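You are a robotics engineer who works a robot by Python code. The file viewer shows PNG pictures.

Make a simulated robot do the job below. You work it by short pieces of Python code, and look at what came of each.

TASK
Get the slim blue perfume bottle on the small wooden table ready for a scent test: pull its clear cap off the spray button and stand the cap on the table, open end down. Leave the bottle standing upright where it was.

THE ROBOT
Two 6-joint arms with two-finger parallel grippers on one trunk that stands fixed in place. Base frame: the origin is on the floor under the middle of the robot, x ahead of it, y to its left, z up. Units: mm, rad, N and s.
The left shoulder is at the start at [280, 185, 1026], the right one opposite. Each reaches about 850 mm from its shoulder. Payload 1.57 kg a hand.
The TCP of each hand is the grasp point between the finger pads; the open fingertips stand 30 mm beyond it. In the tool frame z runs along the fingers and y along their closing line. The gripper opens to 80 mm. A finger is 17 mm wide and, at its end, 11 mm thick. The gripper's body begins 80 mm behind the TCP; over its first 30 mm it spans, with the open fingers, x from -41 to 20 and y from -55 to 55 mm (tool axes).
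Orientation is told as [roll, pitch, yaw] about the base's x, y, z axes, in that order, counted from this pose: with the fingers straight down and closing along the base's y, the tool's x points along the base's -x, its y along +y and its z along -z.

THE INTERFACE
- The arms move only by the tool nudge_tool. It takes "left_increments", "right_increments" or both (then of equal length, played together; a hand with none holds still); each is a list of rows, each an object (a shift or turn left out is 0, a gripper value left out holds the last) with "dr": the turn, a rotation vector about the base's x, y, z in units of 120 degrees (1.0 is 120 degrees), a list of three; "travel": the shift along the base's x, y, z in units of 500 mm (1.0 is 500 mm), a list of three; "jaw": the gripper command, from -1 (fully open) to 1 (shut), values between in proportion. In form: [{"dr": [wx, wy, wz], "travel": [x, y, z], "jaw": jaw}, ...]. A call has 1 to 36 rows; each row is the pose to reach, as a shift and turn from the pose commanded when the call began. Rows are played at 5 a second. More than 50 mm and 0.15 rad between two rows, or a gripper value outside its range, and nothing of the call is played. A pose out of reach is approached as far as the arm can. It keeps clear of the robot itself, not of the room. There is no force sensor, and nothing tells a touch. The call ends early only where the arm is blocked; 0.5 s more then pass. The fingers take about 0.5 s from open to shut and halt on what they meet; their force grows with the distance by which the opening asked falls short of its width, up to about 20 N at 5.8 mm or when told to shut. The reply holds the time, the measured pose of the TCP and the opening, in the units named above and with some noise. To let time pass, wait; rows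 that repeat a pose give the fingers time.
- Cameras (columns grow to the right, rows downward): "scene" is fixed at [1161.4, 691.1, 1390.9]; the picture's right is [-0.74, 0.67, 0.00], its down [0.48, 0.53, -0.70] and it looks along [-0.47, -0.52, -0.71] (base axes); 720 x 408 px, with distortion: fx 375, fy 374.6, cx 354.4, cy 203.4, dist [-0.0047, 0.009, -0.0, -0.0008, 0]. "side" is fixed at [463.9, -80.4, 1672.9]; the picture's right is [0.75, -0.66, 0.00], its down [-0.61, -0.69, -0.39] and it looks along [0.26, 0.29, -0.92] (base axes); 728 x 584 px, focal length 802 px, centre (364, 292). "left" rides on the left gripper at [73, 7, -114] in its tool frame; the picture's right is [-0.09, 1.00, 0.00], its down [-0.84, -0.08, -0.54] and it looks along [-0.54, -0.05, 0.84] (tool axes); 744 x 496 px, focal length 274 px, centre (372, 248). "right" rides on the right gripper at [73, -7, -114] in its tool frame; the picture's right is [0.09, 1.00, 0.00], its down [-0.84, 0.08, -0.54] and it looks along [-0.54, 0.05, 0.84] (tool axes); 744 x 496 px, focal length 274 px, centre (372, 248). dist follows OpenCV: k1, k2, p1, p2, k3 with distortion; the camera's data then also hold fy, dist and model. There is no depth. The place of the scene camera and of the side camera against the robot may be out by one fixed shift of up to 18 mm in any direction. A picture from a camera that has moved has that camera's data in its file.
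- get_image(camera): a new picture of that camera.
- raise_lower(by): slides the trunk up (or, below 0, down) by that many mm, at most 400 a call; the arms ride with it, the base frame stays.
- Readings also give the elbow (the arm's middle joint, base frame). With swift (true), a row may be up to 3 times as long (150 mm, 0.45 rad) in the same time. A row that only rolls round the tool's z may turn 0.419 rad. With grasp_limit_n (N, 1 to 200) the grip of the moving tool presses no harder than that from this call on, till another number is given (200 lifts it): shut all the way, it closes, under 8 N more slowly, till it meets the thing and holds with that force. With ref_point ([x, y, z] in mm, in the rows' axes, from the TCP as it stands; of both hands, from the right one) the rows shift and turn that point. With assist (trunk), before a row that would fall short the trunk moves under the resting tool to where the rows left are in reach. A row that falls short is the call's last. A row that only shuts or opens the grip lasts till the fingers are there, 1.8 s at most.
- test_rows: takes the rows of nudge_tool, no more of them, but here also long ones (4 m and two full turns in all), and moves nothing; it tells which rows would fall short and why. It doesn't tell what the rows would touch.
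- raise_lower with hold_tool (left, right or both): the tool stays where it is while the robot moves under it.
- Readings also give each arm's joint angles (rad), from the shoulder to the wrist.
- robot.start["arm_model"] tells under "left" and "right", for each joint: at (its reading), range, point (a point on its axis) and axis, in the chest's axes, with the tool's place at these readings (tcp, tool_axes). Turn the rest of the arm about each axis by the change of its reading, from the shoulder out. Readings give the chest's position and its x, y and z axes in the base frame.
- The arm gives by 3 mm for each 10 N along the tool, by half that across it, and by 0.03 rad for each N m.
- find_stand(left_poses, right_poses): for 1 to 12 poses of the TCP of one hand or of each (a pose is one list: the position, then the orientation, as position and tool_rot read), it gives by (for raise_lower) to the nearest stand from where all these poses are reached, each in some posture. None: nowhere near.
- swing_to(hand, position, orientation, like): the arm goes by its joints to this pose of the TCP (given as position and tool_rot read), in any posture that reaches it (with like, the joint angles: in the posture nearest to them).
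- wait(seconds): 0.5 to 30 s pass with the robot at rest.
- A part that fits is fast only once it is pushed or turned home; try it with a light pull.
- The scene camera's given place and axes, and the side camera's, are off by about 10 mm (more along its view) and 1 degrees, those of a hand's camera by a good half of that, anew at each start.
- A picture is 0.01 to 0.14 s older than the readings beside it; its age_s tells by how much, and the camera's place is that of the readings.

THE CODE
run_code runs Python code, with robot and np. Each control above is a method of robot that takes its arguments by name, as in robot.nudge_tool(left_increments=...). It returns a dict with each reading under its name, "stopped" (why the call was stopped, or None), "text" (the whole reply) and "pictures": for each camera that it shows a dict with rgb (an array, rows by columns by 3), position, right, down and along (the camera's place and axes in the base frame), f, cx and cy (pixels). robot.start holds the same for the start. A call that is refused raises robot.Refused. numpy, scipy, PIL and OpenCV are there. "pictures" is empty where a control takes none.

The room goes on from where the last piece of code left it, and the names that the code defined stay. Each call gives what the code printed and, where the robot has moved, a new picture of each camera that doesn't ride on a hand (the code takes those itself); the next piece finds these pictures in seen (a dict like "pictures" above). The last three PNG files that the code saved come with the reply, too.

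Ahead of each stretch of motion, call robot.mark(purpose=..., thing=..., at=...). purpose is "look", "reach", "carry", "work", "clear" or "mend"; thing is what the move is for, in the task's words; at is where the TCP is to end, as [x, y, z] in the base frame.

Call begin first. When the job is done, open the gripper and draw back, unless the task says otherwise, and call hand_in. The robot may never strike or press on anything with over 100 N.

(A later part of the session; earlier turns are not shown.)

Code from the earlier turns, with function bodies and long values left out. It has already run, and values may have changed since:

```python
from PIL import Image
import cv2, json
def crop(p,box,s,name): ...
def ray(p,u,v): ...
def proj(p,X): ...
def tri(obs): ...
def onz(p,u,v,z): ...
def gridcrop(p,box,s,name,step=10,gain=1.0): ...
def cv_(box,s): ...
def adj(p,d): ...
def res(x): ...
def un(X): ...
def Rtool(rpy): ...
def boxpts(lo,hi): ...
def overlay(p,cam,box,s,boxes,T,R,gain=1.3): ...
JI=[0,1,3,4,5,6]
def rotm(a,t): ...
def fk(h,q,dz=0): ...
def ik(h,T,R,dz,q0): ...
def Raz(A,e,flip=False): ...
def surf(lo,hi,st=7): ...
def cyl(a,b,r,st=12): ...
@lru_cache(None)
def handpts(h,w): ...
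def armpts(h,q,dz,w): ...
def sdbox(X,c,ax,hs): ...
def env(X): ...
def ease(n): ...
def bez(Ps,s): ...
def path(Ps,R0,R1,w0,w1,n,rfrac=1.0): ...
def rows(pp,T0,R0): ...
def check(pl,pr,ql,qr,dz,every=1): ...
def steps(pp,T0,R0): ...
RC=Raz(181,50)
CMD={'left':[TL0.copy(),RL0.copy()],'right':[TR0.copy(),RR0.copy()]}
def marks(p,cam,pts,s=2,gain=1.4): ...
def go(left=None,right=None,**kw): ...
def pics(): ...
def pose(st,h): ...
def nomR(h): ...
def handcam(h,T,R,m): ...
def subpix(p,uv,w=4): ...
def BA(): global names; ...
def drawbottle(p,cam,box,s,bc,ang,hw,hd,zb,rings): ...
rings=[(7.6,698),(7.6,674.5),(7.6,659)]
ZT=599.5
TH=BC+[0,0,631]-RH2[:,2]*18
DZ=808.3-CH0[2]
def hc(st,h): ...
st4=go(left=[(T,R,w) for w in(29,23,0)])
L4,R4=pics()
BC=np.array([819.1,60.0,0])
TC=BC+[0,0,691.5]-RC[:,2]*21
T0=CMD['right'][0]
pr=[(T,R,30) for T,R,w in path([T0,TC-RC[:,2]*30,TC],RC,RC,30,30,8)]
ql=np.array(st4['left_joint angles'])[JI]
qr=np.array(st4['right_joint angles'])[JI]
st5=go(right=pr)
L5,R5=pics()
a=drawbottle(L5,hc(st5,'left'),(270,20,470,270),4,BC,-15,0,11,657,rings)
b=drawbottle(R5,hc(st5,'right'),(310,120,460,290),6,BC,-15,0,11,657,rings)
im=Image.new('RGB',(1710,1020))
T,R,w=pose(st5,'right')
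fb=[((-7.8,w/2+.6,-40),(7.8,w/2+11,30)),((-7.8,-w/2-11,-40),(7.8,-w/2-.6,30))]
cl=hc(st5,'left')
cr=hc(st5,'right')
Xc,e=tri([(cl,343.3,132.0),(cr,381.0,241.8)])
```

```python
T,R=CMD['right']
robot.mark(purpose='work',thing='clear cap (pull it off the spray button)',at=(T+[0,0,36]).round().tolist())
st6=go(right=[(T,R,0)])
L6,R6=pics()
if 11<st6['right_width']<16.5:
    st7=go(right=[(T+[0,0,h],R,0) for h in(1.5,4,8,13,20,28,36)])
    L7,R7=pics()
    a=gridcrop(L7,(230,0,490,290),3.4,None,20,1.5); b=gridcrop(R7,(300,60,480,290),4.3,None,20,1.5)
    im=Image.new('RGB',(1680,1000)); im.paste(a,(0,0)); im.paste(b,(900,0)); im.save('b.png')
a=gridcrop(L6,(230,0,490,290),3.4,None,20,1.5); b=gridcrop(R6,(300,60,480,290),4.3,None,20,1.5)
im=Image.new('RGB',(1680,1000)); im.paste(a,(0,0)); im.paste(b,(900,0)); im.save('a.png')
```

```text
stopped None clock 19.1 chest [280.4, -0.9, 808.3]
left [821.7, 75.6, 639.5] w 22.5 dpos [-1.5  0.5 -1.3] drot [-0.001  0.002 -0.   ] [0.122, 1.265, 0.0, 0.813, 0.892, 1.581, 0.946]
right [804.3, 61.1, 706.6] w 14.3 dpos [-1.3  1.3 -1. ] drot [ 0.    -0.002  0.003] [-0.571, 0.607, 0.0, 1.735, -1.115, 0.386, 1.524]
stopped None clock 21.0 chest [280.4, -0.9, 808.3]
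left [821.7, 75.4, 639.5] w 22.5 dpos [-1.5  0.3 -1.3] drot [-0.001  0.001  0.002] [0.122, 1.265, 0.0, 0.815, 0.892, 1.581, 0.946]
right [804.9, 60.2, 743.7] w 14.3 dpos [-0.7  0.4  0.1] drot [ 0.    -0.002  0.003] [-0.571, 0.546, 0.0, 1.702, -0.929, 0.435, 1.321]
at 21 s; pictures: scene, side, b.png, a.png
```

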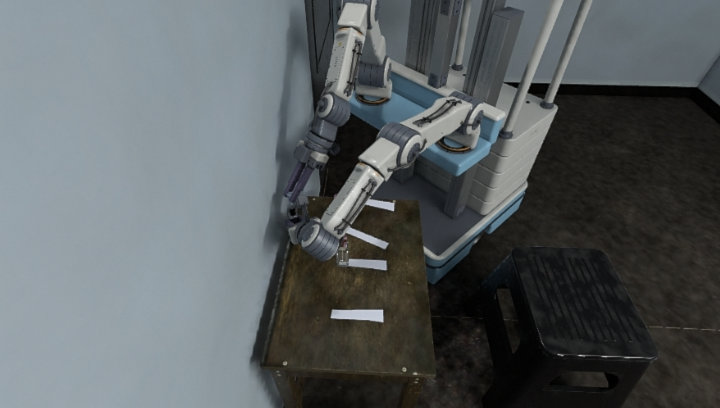

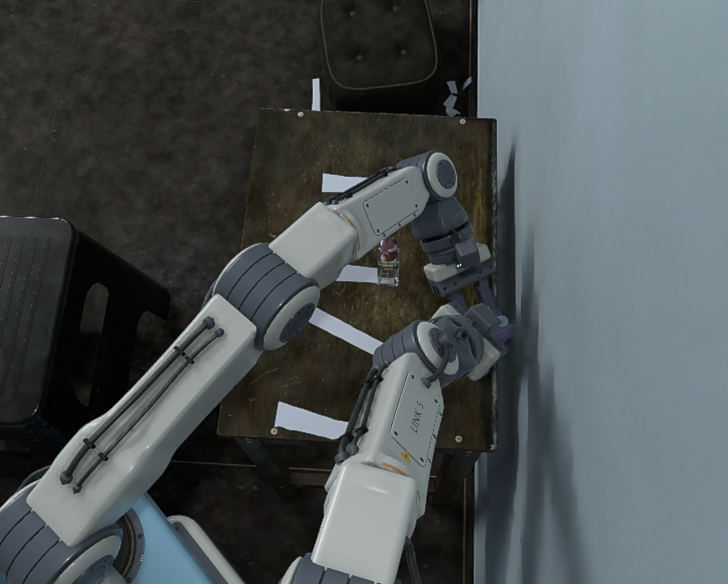

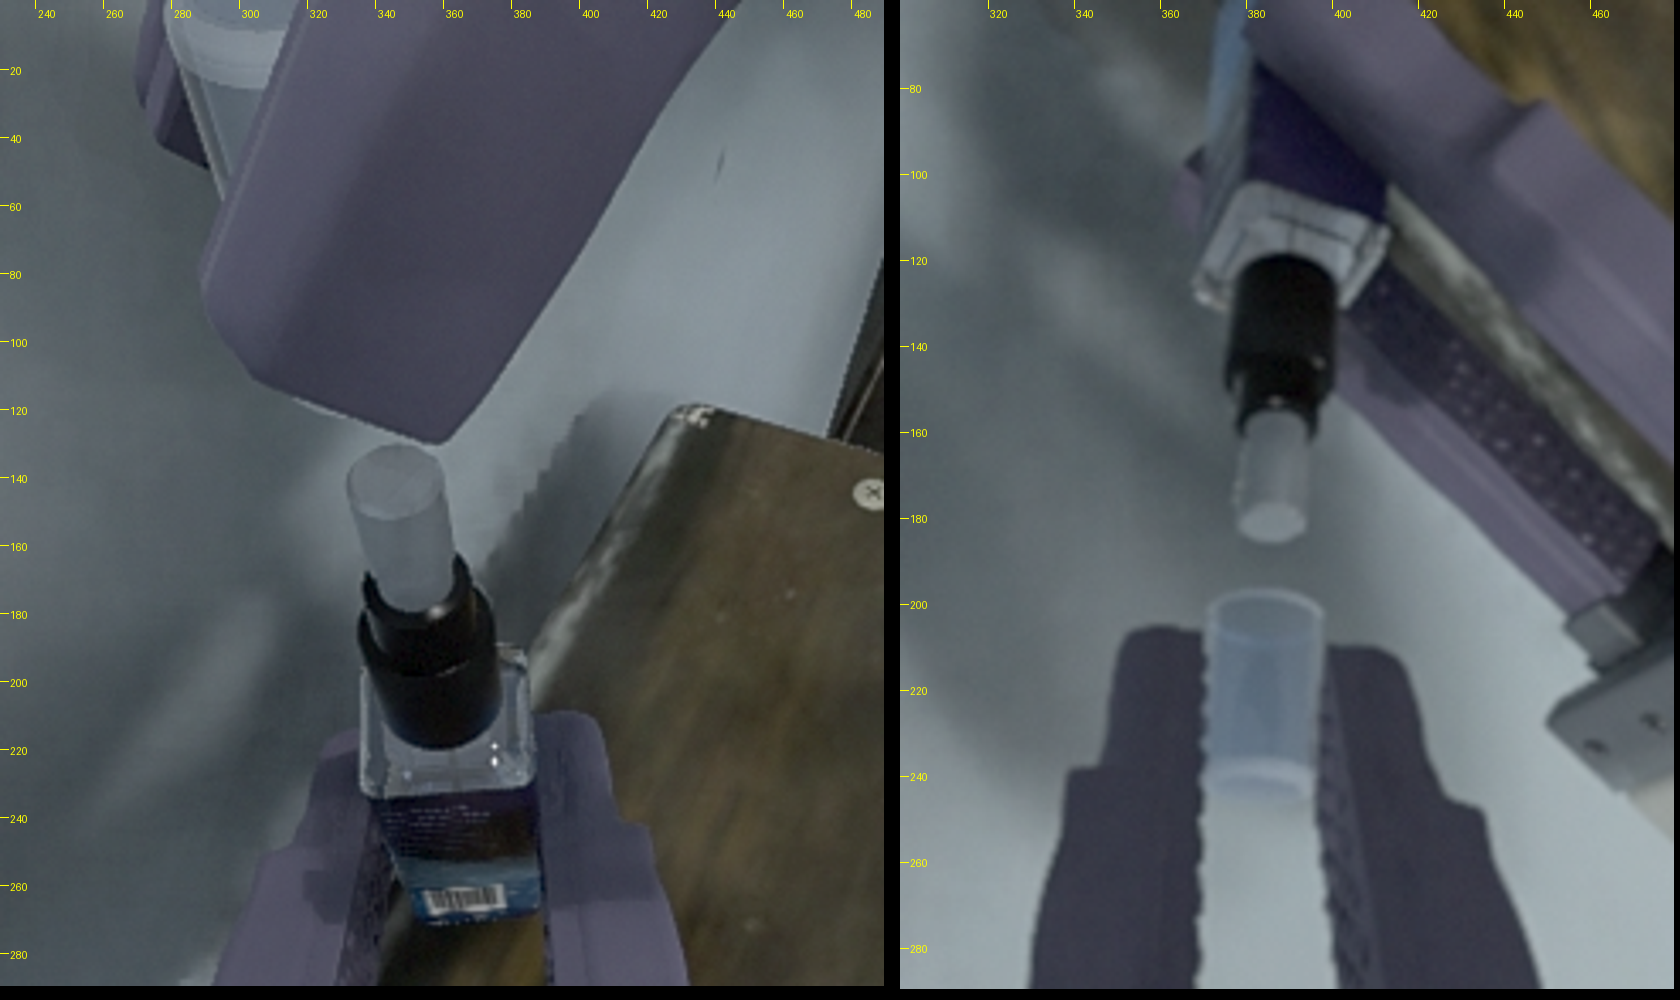

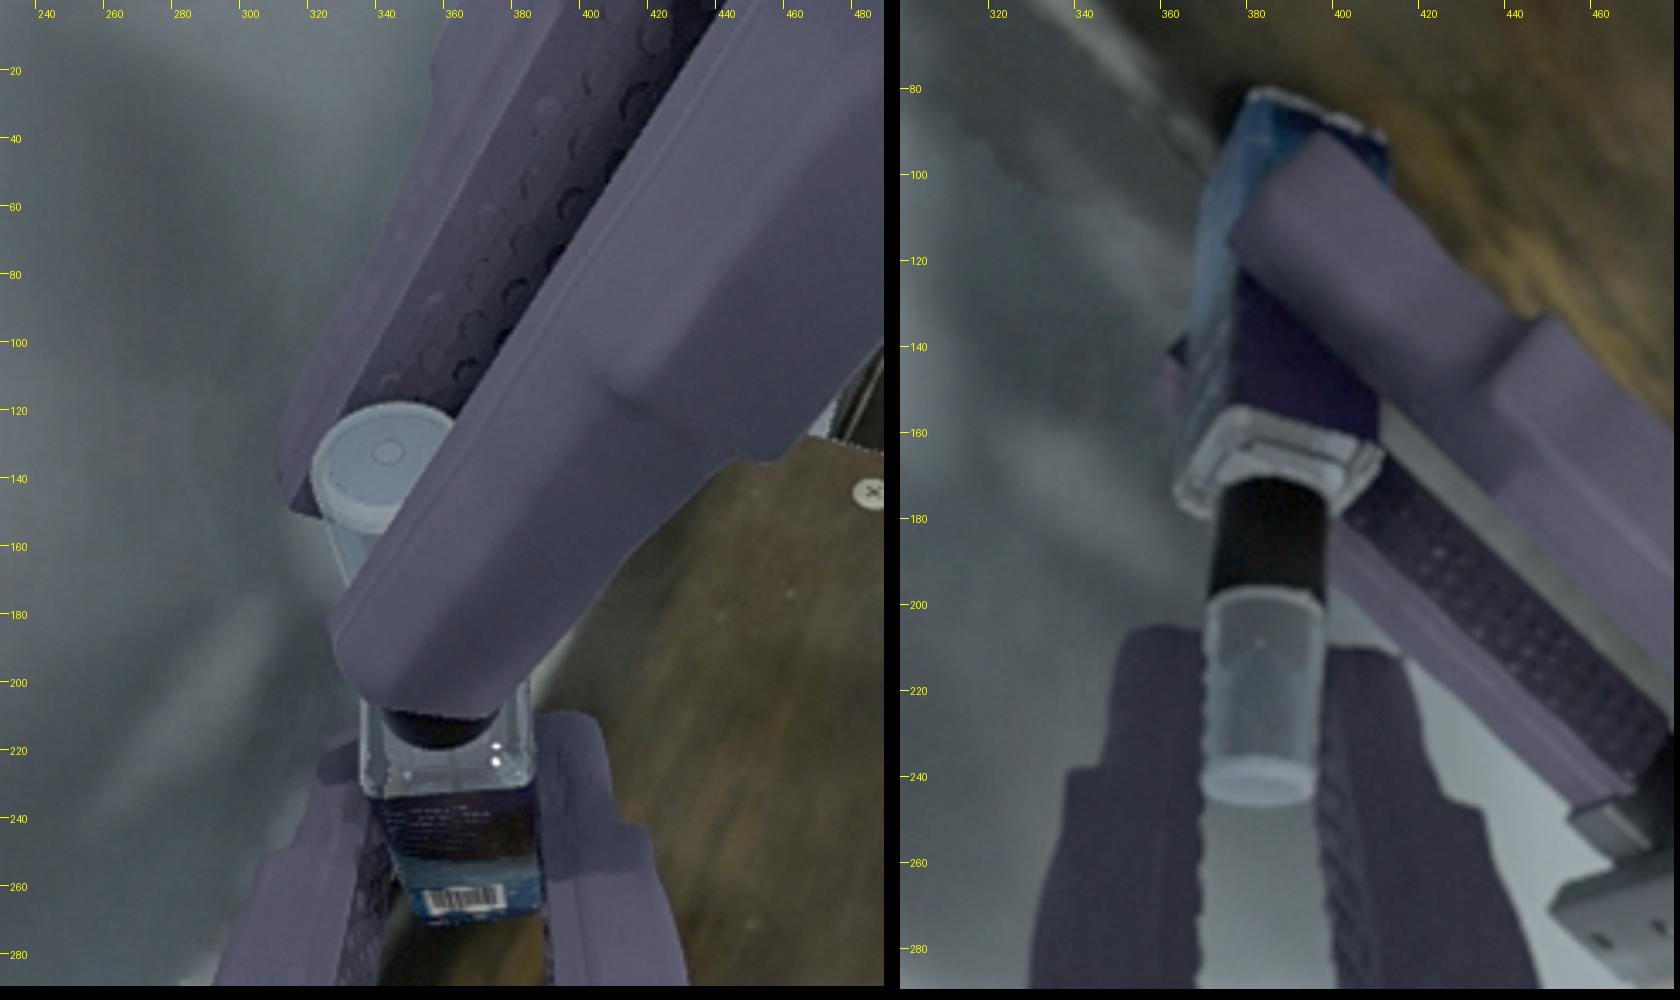

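```python
T7,R7m,_=pose(st7,'right'); T6,R6m,_=pose(st6,'right')
capb=R6m.T@(np.array([818.0,60.8,674.7])-T6); print('cap bottom in tool',capb)
ql=np.array(st7['left_joint angles'])[JI]; qr=np.array(st7['right_joint angles'])[JI]
for spot in[(755,35),(752,42),(745,35),(760,45)]:
  for A in(181,188,195):
    R=Raz(A,50); T=np.r_[spot,ZT]-R@capb
    q,er=ik('right',T,R,DZ,qr); f,b,a=armpts('right',q,DZ,34)
    print(spot,A,un(np.r_[spot,ZT]),q.round(2),np.round(env(f)),np.round(env(b)),np.round(env(a)),proj(hc(st7,'left'),np.r_[spot,ZT]).round())
```

```text
cap bottom in tool [10.0788906  -0.57392174 33.21861794]
(755, 35) 181 [-63.3  27.3 599.5] [-0.6   0.64  2.05 -1.97  0.39  2.47] [39.  3. 34.] [70. 61. 30.] [124. 164. 104.] [445. 196.]
(755, 35) 188 [-63.3  27.3 599.5] [-0.56  0.63  2.09 -2.26  0.35  2.62] [38.  3. 39.] [62. 71. 38.] [100. 170. 113.] [445. 196.]
(755, 35) 195 [-63.3  27.3 599.5] [-0.51  0.62  2.11 -2.6   0.31  2.82] [37.  3. 43.] [54. 79. 44.] [ 79. 174. 124.] [445. 196.]
(752, 42) 181 [-60.5  34.4 599.5] [-0.62  0.64  2.04 -1.93  0.4   2.45] [46.  3. 27.] [77. 60. 27.] [132. 162. 103.] [453. 203.]
(752, 42) 188 [-60.5  34.4 599.5] [-0.58  0.63  2.08 -2.22  0.35  2.6 ] [45.  3. 31.] [69. 69. 34.] [108. 169. 112.] [453. 203.]
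(752, 42) 195 [-60.5  34.4 599.5] [-0.53  0.62  2.11 -2.56  0.31  2.79] [45.  3. 35.] [61. 77. 40.] [ 86. 173. 122.] [453. 203.]
(745, 35) 181 [-70.4  34.4 599.5] [-0.62  0.63  2.08 -1.99  0.41  2.51] [46.  3. 34.] [77. 66. 35.] [130. 167. 110.] [458. 192.]
(745, 35) 188 [-70.4  34.4 599.5] [-0.57  0.61  2.12 -2.28  0.36  2.65] [45.  3. 37.] [69. 76. 42.] [107. 173. 119.] [458. 192.]
(745, 35) 195 [-70.4  34.4 599.5] [-0.52  0.6   2.15 -2.61  0.33  2.83] [45.  3. 40.] [61. 80. 48.] [ 85. 176. 130.] [458. 192.]
(760, 45) 181 [-52.7  30.9 599.5] [-0.62  0.66  2.01 -1.9   0.39  2.4 ] [43.  3. 24.] [73. 55. 21.] [130. 157.  98.] [444. 210.]
(760, 45) 188 [-52.7  30.9 599.5] [-0.57  0.64  2.05 -2.19  0.34  2.55] [42.  3. 30.] [65. 63. 28.] [106. 165. 106.] [444. 210.]
(760, 45) 195 [-52.7  30.9 599.5] [-0.52  0.63  2.08 -2.53  0.3   2.76] [41.  3. 34.] [57. 71. 36.] [ 83. 171. 115.] [444. 210.]
at 21 s; pictures: none, as the robot has not moved
```

```python
SP=np.array([750,40,ZT]); TP=SP-RC@capb
T0=CMD['right'][0]
pr=[(T,R,0) for T,R,w in path([T0,T0+[-55,-18,3],TP+[0,0,85],TP+[0,0,4.5]],RC,RC,0,0,12)]
check([(CMD['left'][0],CMD['left'][1],22)]*12,[(T,R,15) for T,R,w in pr],ql,qr,DZ,2)
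t=robot.test_rows(right_increments=rows(pr,*CMD['right']))['text']; print(t)
if 'every row is in reach' in t:
    robot.mark(purpose='carry',thing='clear cap',at=TP.round().tolist())
    st8=go(right=pr)
    L8,R8=pics()
    gridcrop(L8,(320,90,560,270),6,'a.png',20,1.6); gridcrop(R8,(0,0,744,496),2,'b.png',50,1.5)
```

```text
0 L [823.  75. 641.] [0.1 1.3 0.8 0.9 1.6 0.9] 0.000 [14. 18. 18.] R [797.  57. 744.] [-0.6  0.5  1.7 -1.   0.4  1.3] 0.000 [ 22. 116.  76.] LR 40
2 L [823.  75. 641.] [0.1 1.3 0.8 0.9 1.6 0.9] 0.000 [14. 18. 18.] R [777.  51. 741.] [-0.6  0.5  1.8 -1.   0.4  1.5] 0.000 [ 32. 113.  66.] LR 56
4 L [823.  75. 641.] [0.1 1.3 0.8 0.9 1.6 0.9] 0.000 [14. 18. 18.] R [758.  45. 730.] [-0.6  0.5  1.9 -1.2  0.4  1.6] 0.000 [ 41. 103.  55.] LR 59
6 L [823.  75. 641.] [0.1 1.3 0.8 0.9 1.6 0.9] 0.000 [14. 18. 18.] R [745.  42. 709.] [-0.6  0.5  2.  -1.4  0.4  1.9] 0.000 [48. 81. 50.] LR 52
8 L [823.  75. 641.] [0.1 1.3 0.8 0.9 1.6 0.9] 0.000 [14. 18. 18.] R [738.  41. 679.] [-0.6  0.5  2.  -1.6  0.4  2.1] 0.000 [52. 51. 39.] LR 39
10 L [823.  75. 641.] [0.1 1.3 0.8 0.9 1.6 0.9] 0.000 [14. 18. 18.] R [736.  40. 648.] [-0.6  0.6  2.1 -1.9  0.4  2.4] 0.000 [53. 20. 35.] LR 32
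11 L [823.  75. 641.] [0.1 1.3 0.8 0.9 1.6 0.9] 0.000 [14. 18. 18.] R [736.  40. 636.] [-0.6  0.6  2.1 -1.9  0.4  2.4] 0.000 [53.  8. 33.] LR 34
every row is in reach
stopped None clock 24.0 chest [280.4, -0.9, 808.3]
left [821.7, 75.4, 639.5] w 22.5 dpos [-1.5  0.3 -1.3] drot [-0.001  0.001  0.002] [0.122, 1.264, 0.0, 0.815, 0.892, 1.581, 0.946]
right [734.5, 41.1, 636.1] w 14.3 dpos [-1.9  0.8  0.2] drot [-0.001 -0.002  0.002] [-0.627, 0.621, 0.0, 2.061, -1.922, 0.401, 2.436]
at 24 s; pictures: scene, side, a.png, b.png
```

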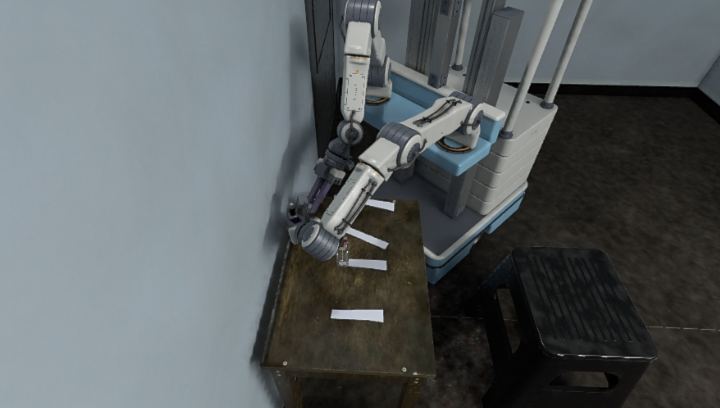

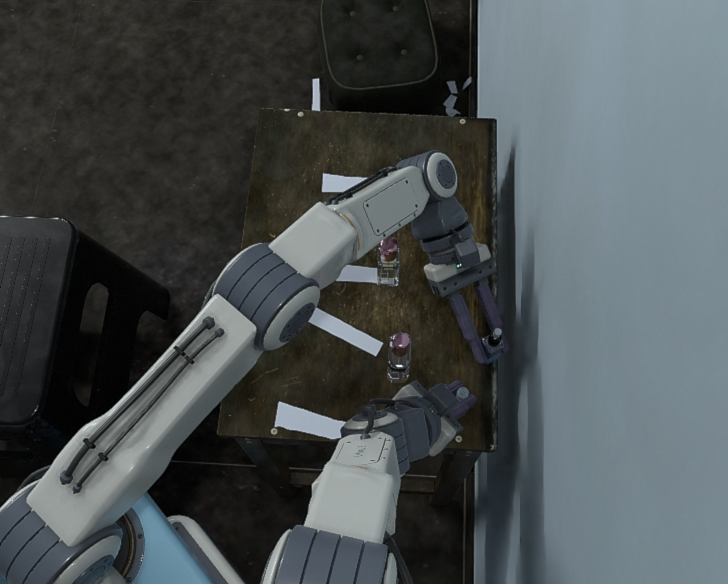

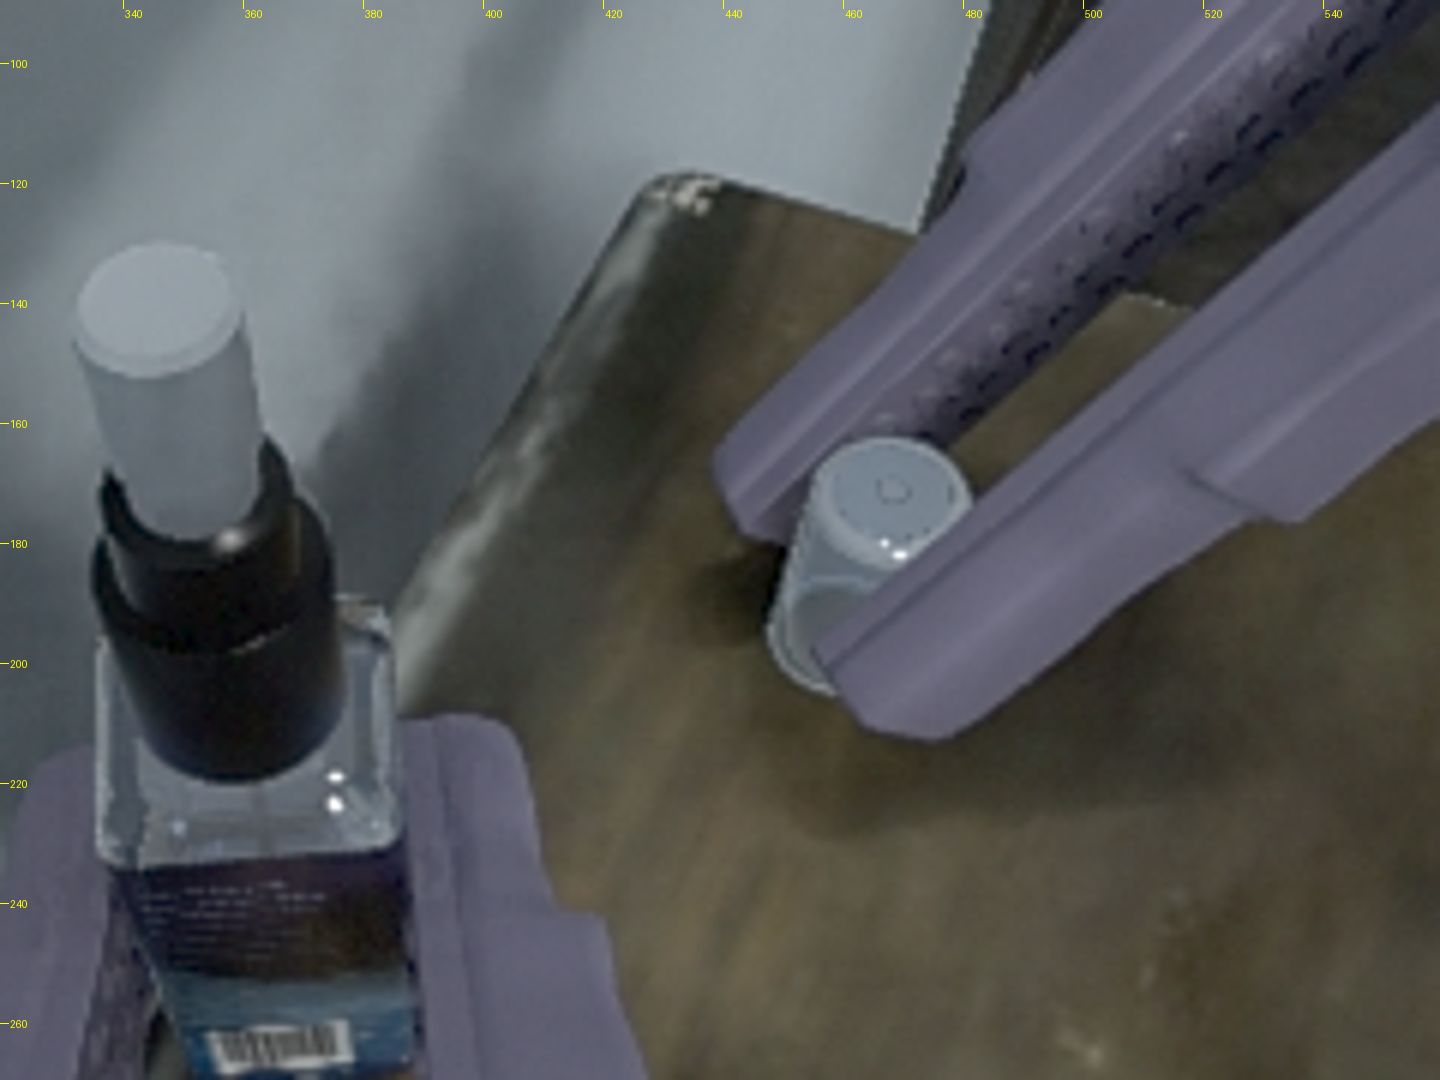

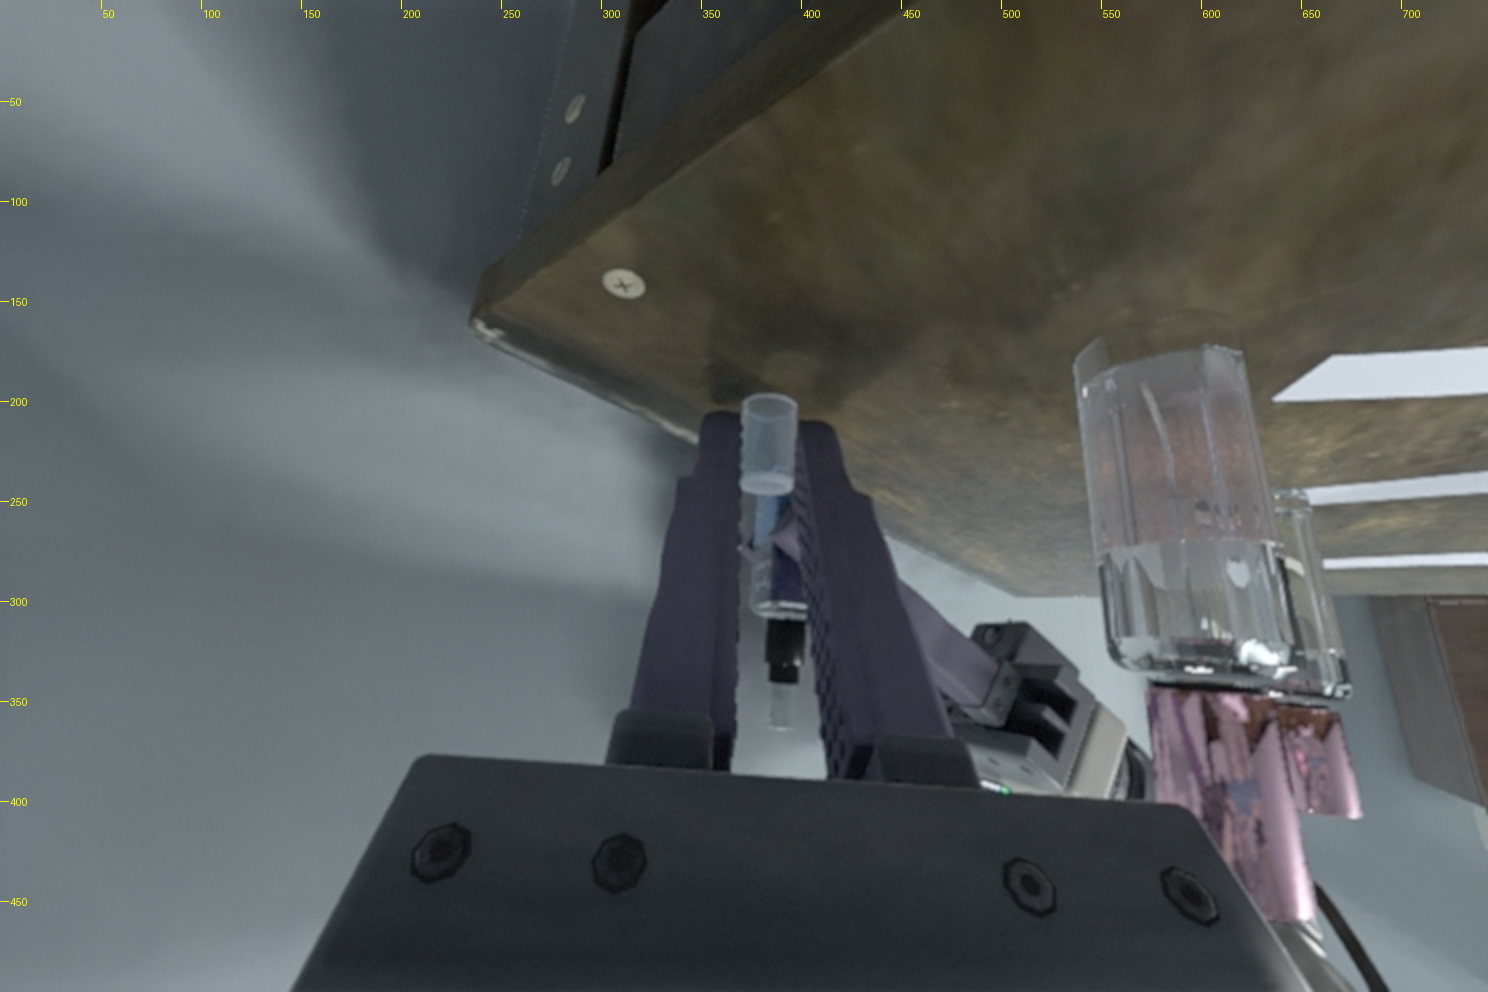

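```python
cl=hc(st8,'left'); cr=hc(st8,'right')
def blob(p,uv,r=14):
    u,v=map(int,uv); g=p['rgb'][v-r:v+r+1,u-r:u+r+1].astype(float).mean(2)
    m=(g>(g.max()+np.median(g))/2).astype(np.uint8); cs,_=cv2.findContours(m,cv2.RETR_EXTERNAL,cv2.CHAIN_APPROX_NONE)
    mm=cv2.moments(cv2.convexHull(max(cs,key=len))); return u-r+mm['m10']/mm['m00'],v-r+mm['m01']/mm['m00']
sL=blob(L7,(485,144),11); sR=blob(R8,(311,141)); print(sL,sR)
print('screw',tri([(hc(st7,'left'),*sL),(cr,*sR)]))
for n,ul,ur in[('d1',(641,354.5),(665,176.5)),('d2',(615.5,382.5),(635.5,200))]:
    print(n,tri([(cl,*subpix(L8,ul,3)),(cr,*subpix(R8,ur,3))]))
l8=cv_((320,90),6)
top,e=tri([(cl,*l8(893,491)),(cr,382.0,241.8)]); print('cap top',top,e)
rings2=[(7.5,top[2]-1),(7.5,top[2]-24.5),(7.5,ZT)]
a=drawbottle(L8,cl,(425,150,505,225),10,np.r_[top[:2],0],0,0,0,0,rings2); b=drawbottle(R8,cr,(350,175,420,255),10,np.r_[top[:2],0],0,0,0,0,rings2)
im=Image.new('RGB',(1510,800)); im.paste(a,(0,0)); im.paste(b,(810,0)); im.save('a.png')
```

```text
(486.6207729468599, 144.9975845410628) (311.51483420593365, 141.4109947643979)
screw (array([708.09786604,   4.37974361, 600.52304959]), [[-0.0, -0.1], [0.2, -0.1]])
d1 (array([702.7916035 , 160.61278965, 599.98056866]), [[-2.2, -0.8], [2.5, 0.5]])
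d2 (array([722.84078429, 168.11719214, 599.83407873]), [[-1.9, -0.9], [1.8, 0.4]])
cap top [747.63282156  40.96583116 628.46176419] [[0.2, 0.3], [-0.4, 0.2]]
at 24 s; pictures: a.png
```

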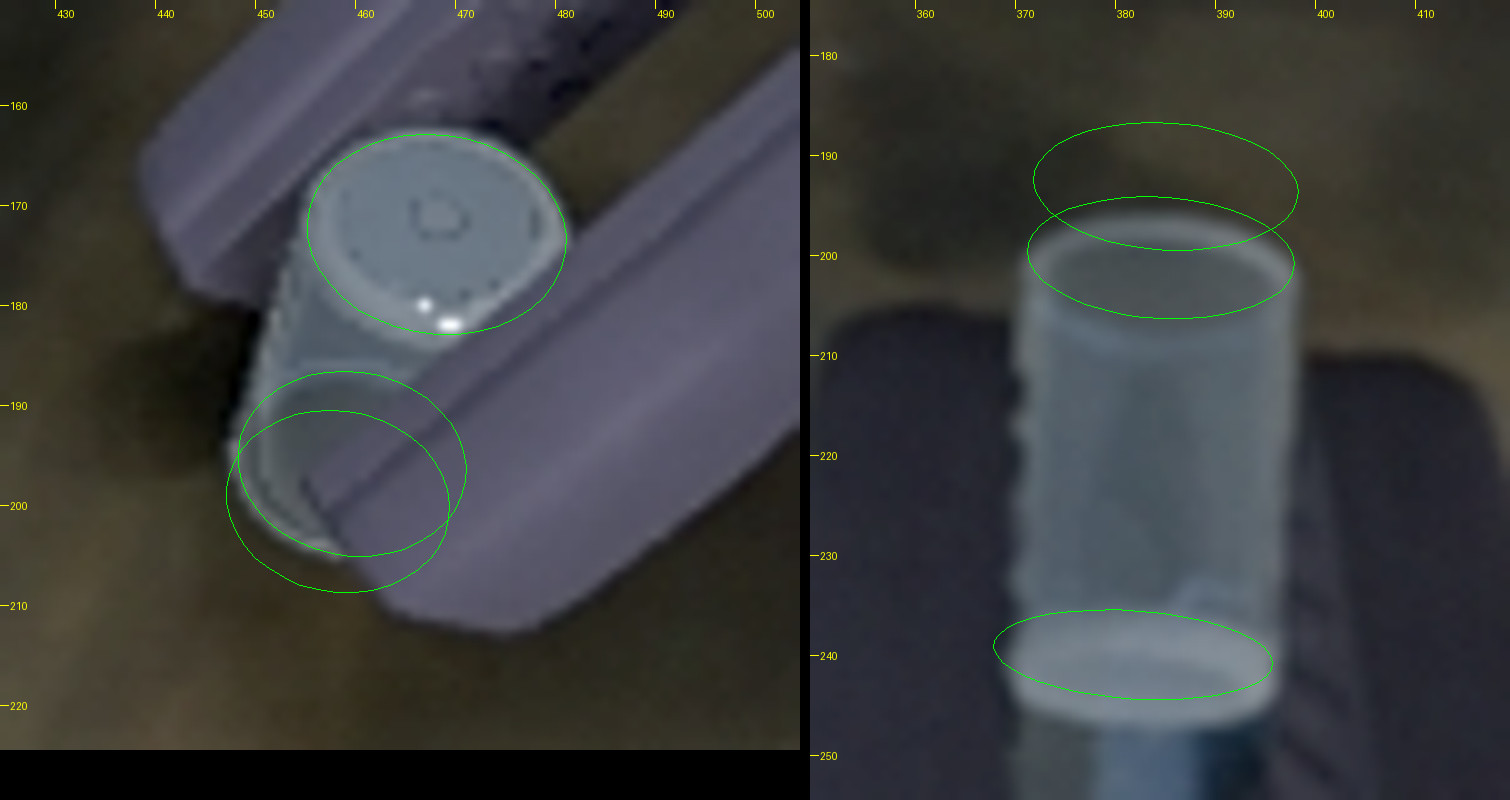

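```python
T,R=CMD['right']
robot.mark(purpose='carry',thing='clear cap',at=(T-[0,0,5.3]).round().tolist())
st9=go(right=[(T-[0,0,h],R,0) for h in(2.5,4.3,5.3)])
L9,R9=pics()
cl=hc(st9,'left'); cr=hc(st9,'right')
s9=blob(R9,(311,147)); print(s9,tri([(hc(st7,'left'),*sL),(cr,*s9)]))
rings2=[(7.5,600)]
a=drawbottle(L9,cl,(425,150,505,225),10,np.r_[top[:2],0],0,0,0,0,[]); b=drawbottle(R9,cr,(350,175,420,255),10,np.r_[top[:2],0],0,0,0,0,rings2)
im=Image.new('RGB',(1510,800)); im.paste(a,(0,0)); im.paste(b,(810,0)); im.save('a.png')
```

```text
stopped None clock 25.0 chest [280.3, -0.9, 808.4]
left [821.6, 75.4, 639.6] w 22.5 dpos [-1.6  0.3 -1.2] drot [-0.001  0.001  0.002] [0.122, 1.265, 0.0, 0.815, 0.892, 1.581, 0.946]
right [736.2, 40.5, 631.3] w 14.3 dpos [-0.2  0.2  0.7] drot [ 0.001 -0.003  0.002] [-0.625, 0.637, 0.0, 2.058, -1.953, 0.407, 2.468]
(309.65415549597856, 149.07238605898124) (array([708.05603213,   4.1472121 , 600.51758602]), [[-0.1, -0.3], [0.6, -0.3]])
at 25 s; pictures: scene, side, a.png
```

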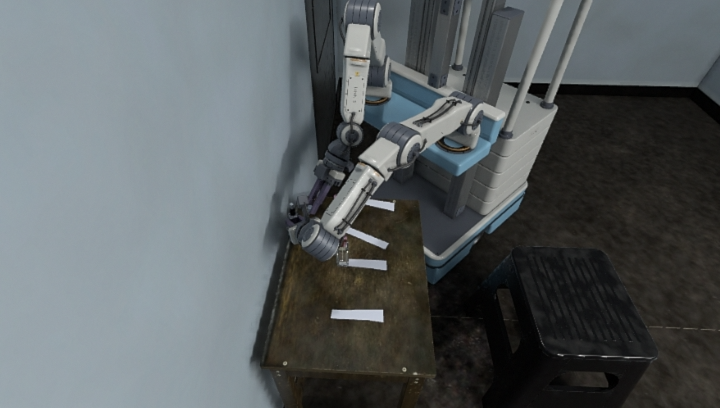

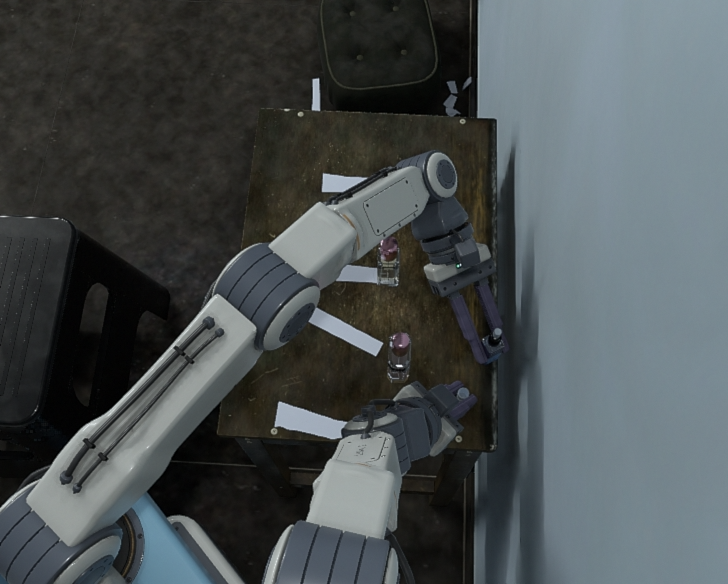

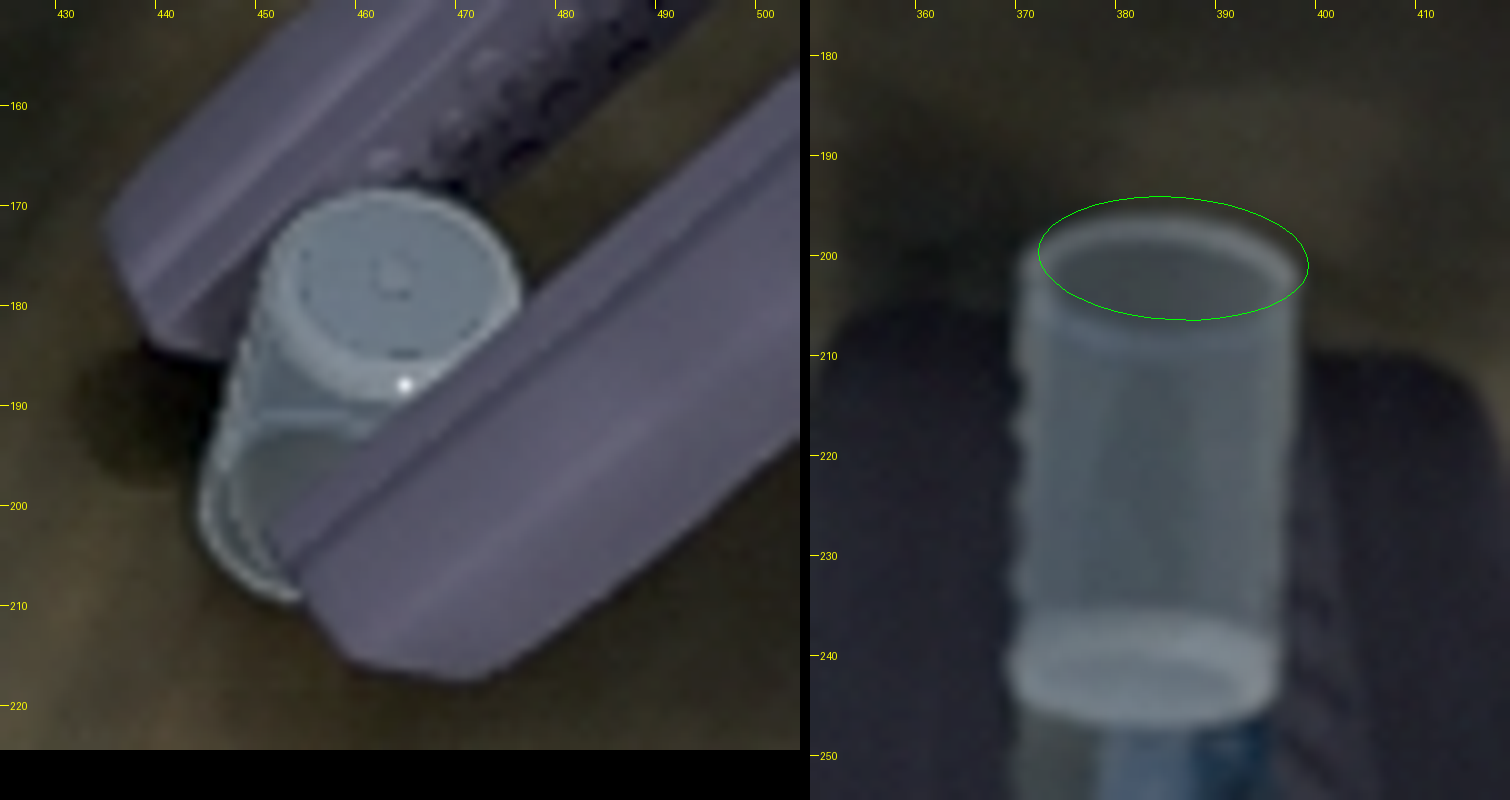

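```python
robot.mark(purpose='clear',thing='clear cap and slim blue perfume bottle',at=CMD['right'][0].round().tolist())
st10=go(left=[(*CMD['left'],38)],right=[(*CMD['right'],38)])
L10,R10=pics()
a=gridcrop(L10,(300,110,540,290),4,None,20,1.6); b=gridcrop(R10,(320,170,460,380),4,None,20,1.6)
im=Image.new('RGB',(1540,840)); im.paste(a,(0,0)); im.paste(b,(970,0)); im.save('a.png')
# retreat paths
TLc,RLc=CMD['left']; TRc,RRc=CMD['right']
EL=TLc-RLc[:,2]*75+[-25,15,75]; ER=TRc-RRc[:,2]*80+[-5,-5,75]
pl=path([TLc,TLc-RLc[:,2]*60+[0,0,12],EL],RLc,RLc,38,38,11); pr=path([TRc,TRc-RRc[:,2]*70,ER],RRc,RRc,38,38,11)
pl=[(T,R,38 if i<7 else 80) for i,(T,R,w) in enumerate(pl)]; pr=[(T,R,38 if i<7 else 80) for i,(T,R,w) in enumerate(pr)]
ql=np.array(st10['left_joint angles'])[JI]; qr=np.array(st10['right_joint angles'])[JI]
check(pl,pr,ql,qr,DZ)
print(robot.test_rows(left_increments=rows(pl,*CMD['left']),right_increments=rows(pr,*CMD['right']))['text'])
```

```text
stopped None clock 25.6 chest [280.4, -0.9, 808.3]
left [821.7, 75.4, 639.4] w 38.4 dpos [-1.5  0.3 -1.4] drot [-0.001  0.001  0.002] [0.122, 1.265, 0.0, 0.815, 0.892, 1.581, 0.946]
right [734.8, 41.8, 630.6] w 38.4 dpos [-1.6  1.5 -0. ] drot [ 0.001 -0.003  0.002] [-0.623, 0.639, 0.0, 2.058, -1.96, 0.408, 2.477]
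0 L [825.  81. 646.] [0.1 1.3 0.8 0.9 1.6 1. ] 0.000 [10. 23. 18.] R [731.  40. 637.] [-0.6  0.6  2.1 -1.9  0.4  2.5] 0.000 [48.  9. 27.] LR 33
1 L [826.  88. 653.] [0.1 1.3 0.8 0.9 1.6 1. ] 0.000 [14. 30. 19.] R [725.  40. 646.] [-0.6  0.6  2.1 -1.9  0.4  2.4] 0.000 [53. 18. 27.] LR 41
2 L [827.  96. 663.] [0.2 1.3 0.7 0.9 1.7 1. ] 0.000 [19. 40. 15.] R [718.  40. 657.] [-0.6  0.5  2.1 -1.8  0.4  2.4] 0.000 [58. 29. 27.] LR 50
3 L [828. 105. 673.] [0.2 1.3 0.7 0.9 1.7 1. ] 0.000 [24. 50. 12.] R [710.  39. 669.] [-0.7  0.5  2.1 -1.8  0.4  2.3] 0.000 [63. 41. 27.] LR 58
4 L [828. 114. 686.] [0.2 1.2 0.7 0.9 1.7 1. ] 0.000 [31. 63. 15.] R [703.  39. 684.] [-0.7  0.5  2.2 -1.7  0.4  2.2] 0.000 [67. 56. 28.] LR 63
5 L [827. 123. 699.] [0.2 1.2 0.7 0.9 1.7 1. ] 0.000 [38. 76. 17.] R [697.  38. 699.] [-0.7  0.4  2.2 -1.6  0.4  2.1] 0.000 [71. 71. 32.] LR 70
6 L [825. 130. 712.] [0.2 1.2 0.7 0.9 1.8 1. ] 0.000 [44. 89. 24.] R [691.  37. 715.] [-0.7  0.4  2.2 -1.5  0.4  2. ] 0.000 [75. 87. 34.] LR 77
7 L [823. 137. 726.] [0.2 1.2 0.7 0.9 1.8 1. ] 0.000 [ 33. 103.  26.] R [687.  37. 731.] [-0.7  0.3  2.2 -1.4  0.4  1.9] 0.000 [ 62. 103.  27.] LR 63
8 L [820. 143. 738.] [0.2 1.2 0.7 0.9 1.8 1.1] 0.000 [ 39. 115.  30.] R [684.  36. 745.] [-0.7  0.3  2.2 -1.3  0.4  1.8] 0.000 [ 64. 117.  30.] LR 67
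9 L [817. 148. 749.] [0.2 1.1 0.7 0.9 1.8 1.1] 0.000 [ 44. 126.  31.] R [681.  35. 758.] [-0.7  0.2  2.2 -1.2  0.5  1.7] 0.000 [ 65. 130.  37.] LR 70
10 L [814. 151. 757.] [0.2 1.1 0.7 0.9 1.8 1.1] 0.000 [ 48. 134.  33.] R [680.  34. 767.] [-0.7  0.2  2.1 -1.1  0.5  1.7] 0.000 [ 65. 139.  43.] LR 72
every row is in reach
at 26 s; pictures: scene, side, a.png
```

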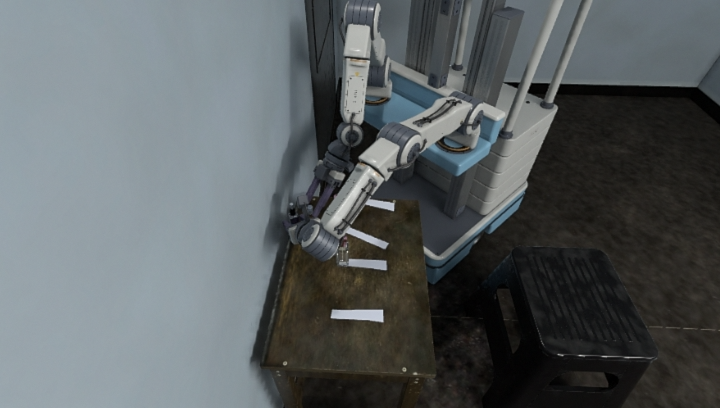

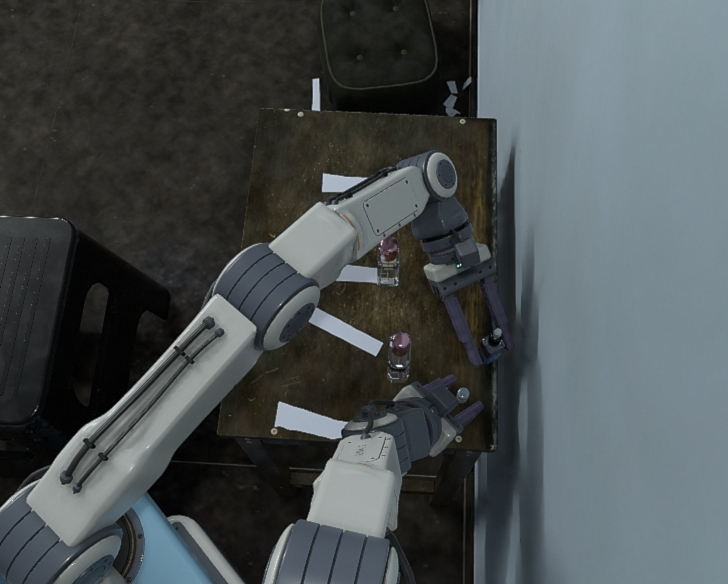

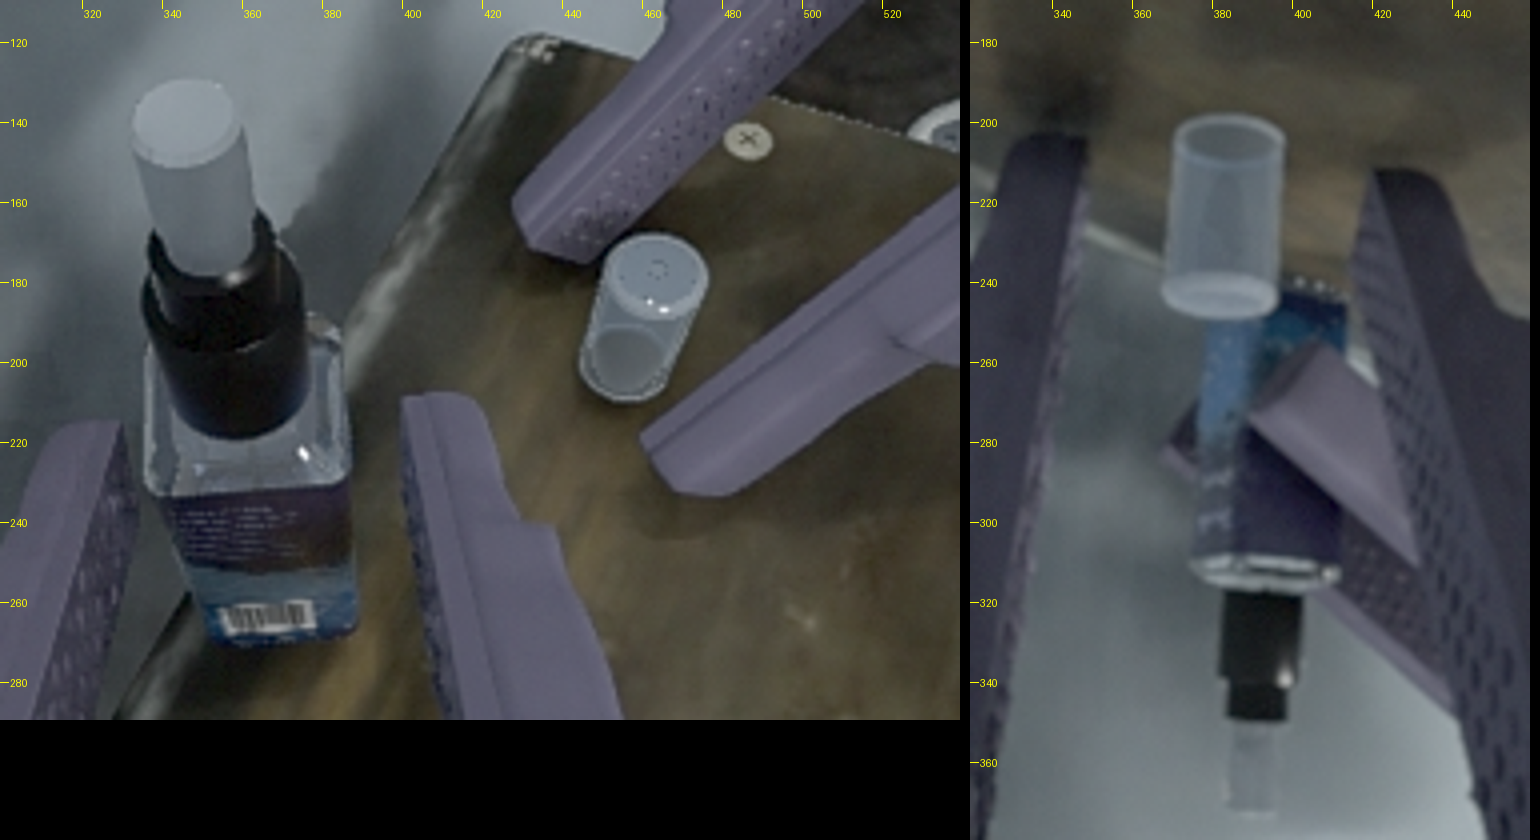

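```python
EL=TLc-RLc[:,2]*70+[-14,5,92]
pl=path([TLc,TLc-RLc[:,2]*45+[0,0,35],EL],RLc,RLc,38,38,11)
pl=[(T,R,38 if i<7 else 80) for i,(T,R,w) in enumerate(pl)]
mins=[]
q=ql
for T,R,w in pl:
    q,er=ik('left',T,R,DZ,q); a=np.vstack(armpts('left',q,DZ,w)); mins.append((*np.round(env(a)),round(sdbox(a,np.r_[BC[:2],648],np.eye(3),np.array([8,8,49])).min()),round(er,3)))
print(np.array(mins))
t=robot.test_rows(left_increments=rows(pl,*CMD['left']),right_increments=rows(pr,*CMD['right']))['text']; print(t)
if 'every row is in reach' in t and np.array(mins)[:,:4].min()>6:
    robot.mark(purpose='clear',thing='slim blue perfume bottle and clear cap',at=EL.round().tolist())
    st11=go(left=pl,right=pr)
    L11,R11=pics()
    gridcrop(L11,(0,0,744,496),2,'a.png',50,1.4); gridcrop(R11,(0,0,744,496),2,'b.png',50,1.4)
```

```text
[[  9.  25.  19.   9.   0.]
 [ 12.  34.  21.   9.   0.]
 [ 15.  46.  19.  10.   0.]
 [ 20.  59.  21.  11.   0.]
 [ 24.  73.  26.  12.   0.]
 [ 29.  88.  32.  16.   0.]
 [ 34. 102.  39.  28.   0.]
 [ 21. 116.  41.  47.   0.]
 [ 25. 129.  40.  55.   0.]
 [ 29. 140.  43.  64.   0.]
 [ 31. 148.  47.  71.   0.]]
every row is in reach
stopped None clock 28.4 chest [280.4, -0.9, 808.3]
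left [823.7, 137.0, 770.3] w 79.9 dpos [-0.7  0.2 -0.6] drot [ 0.002 -0.001  0.004] [0.223, 1.143, 0.0, 0.616, 0.883, 1.855, 1.134]
right [679.3, 36.5, 767.2] w 79.8 dpos [-0.6  2.1  0.3] drot [-0.006  0.     0.002] [-0.712, 0.216, 0.0, 2.142, -1.136, 0.473, 1.653]
at 28 s; pictures: scene, side, a.png, b.png
```

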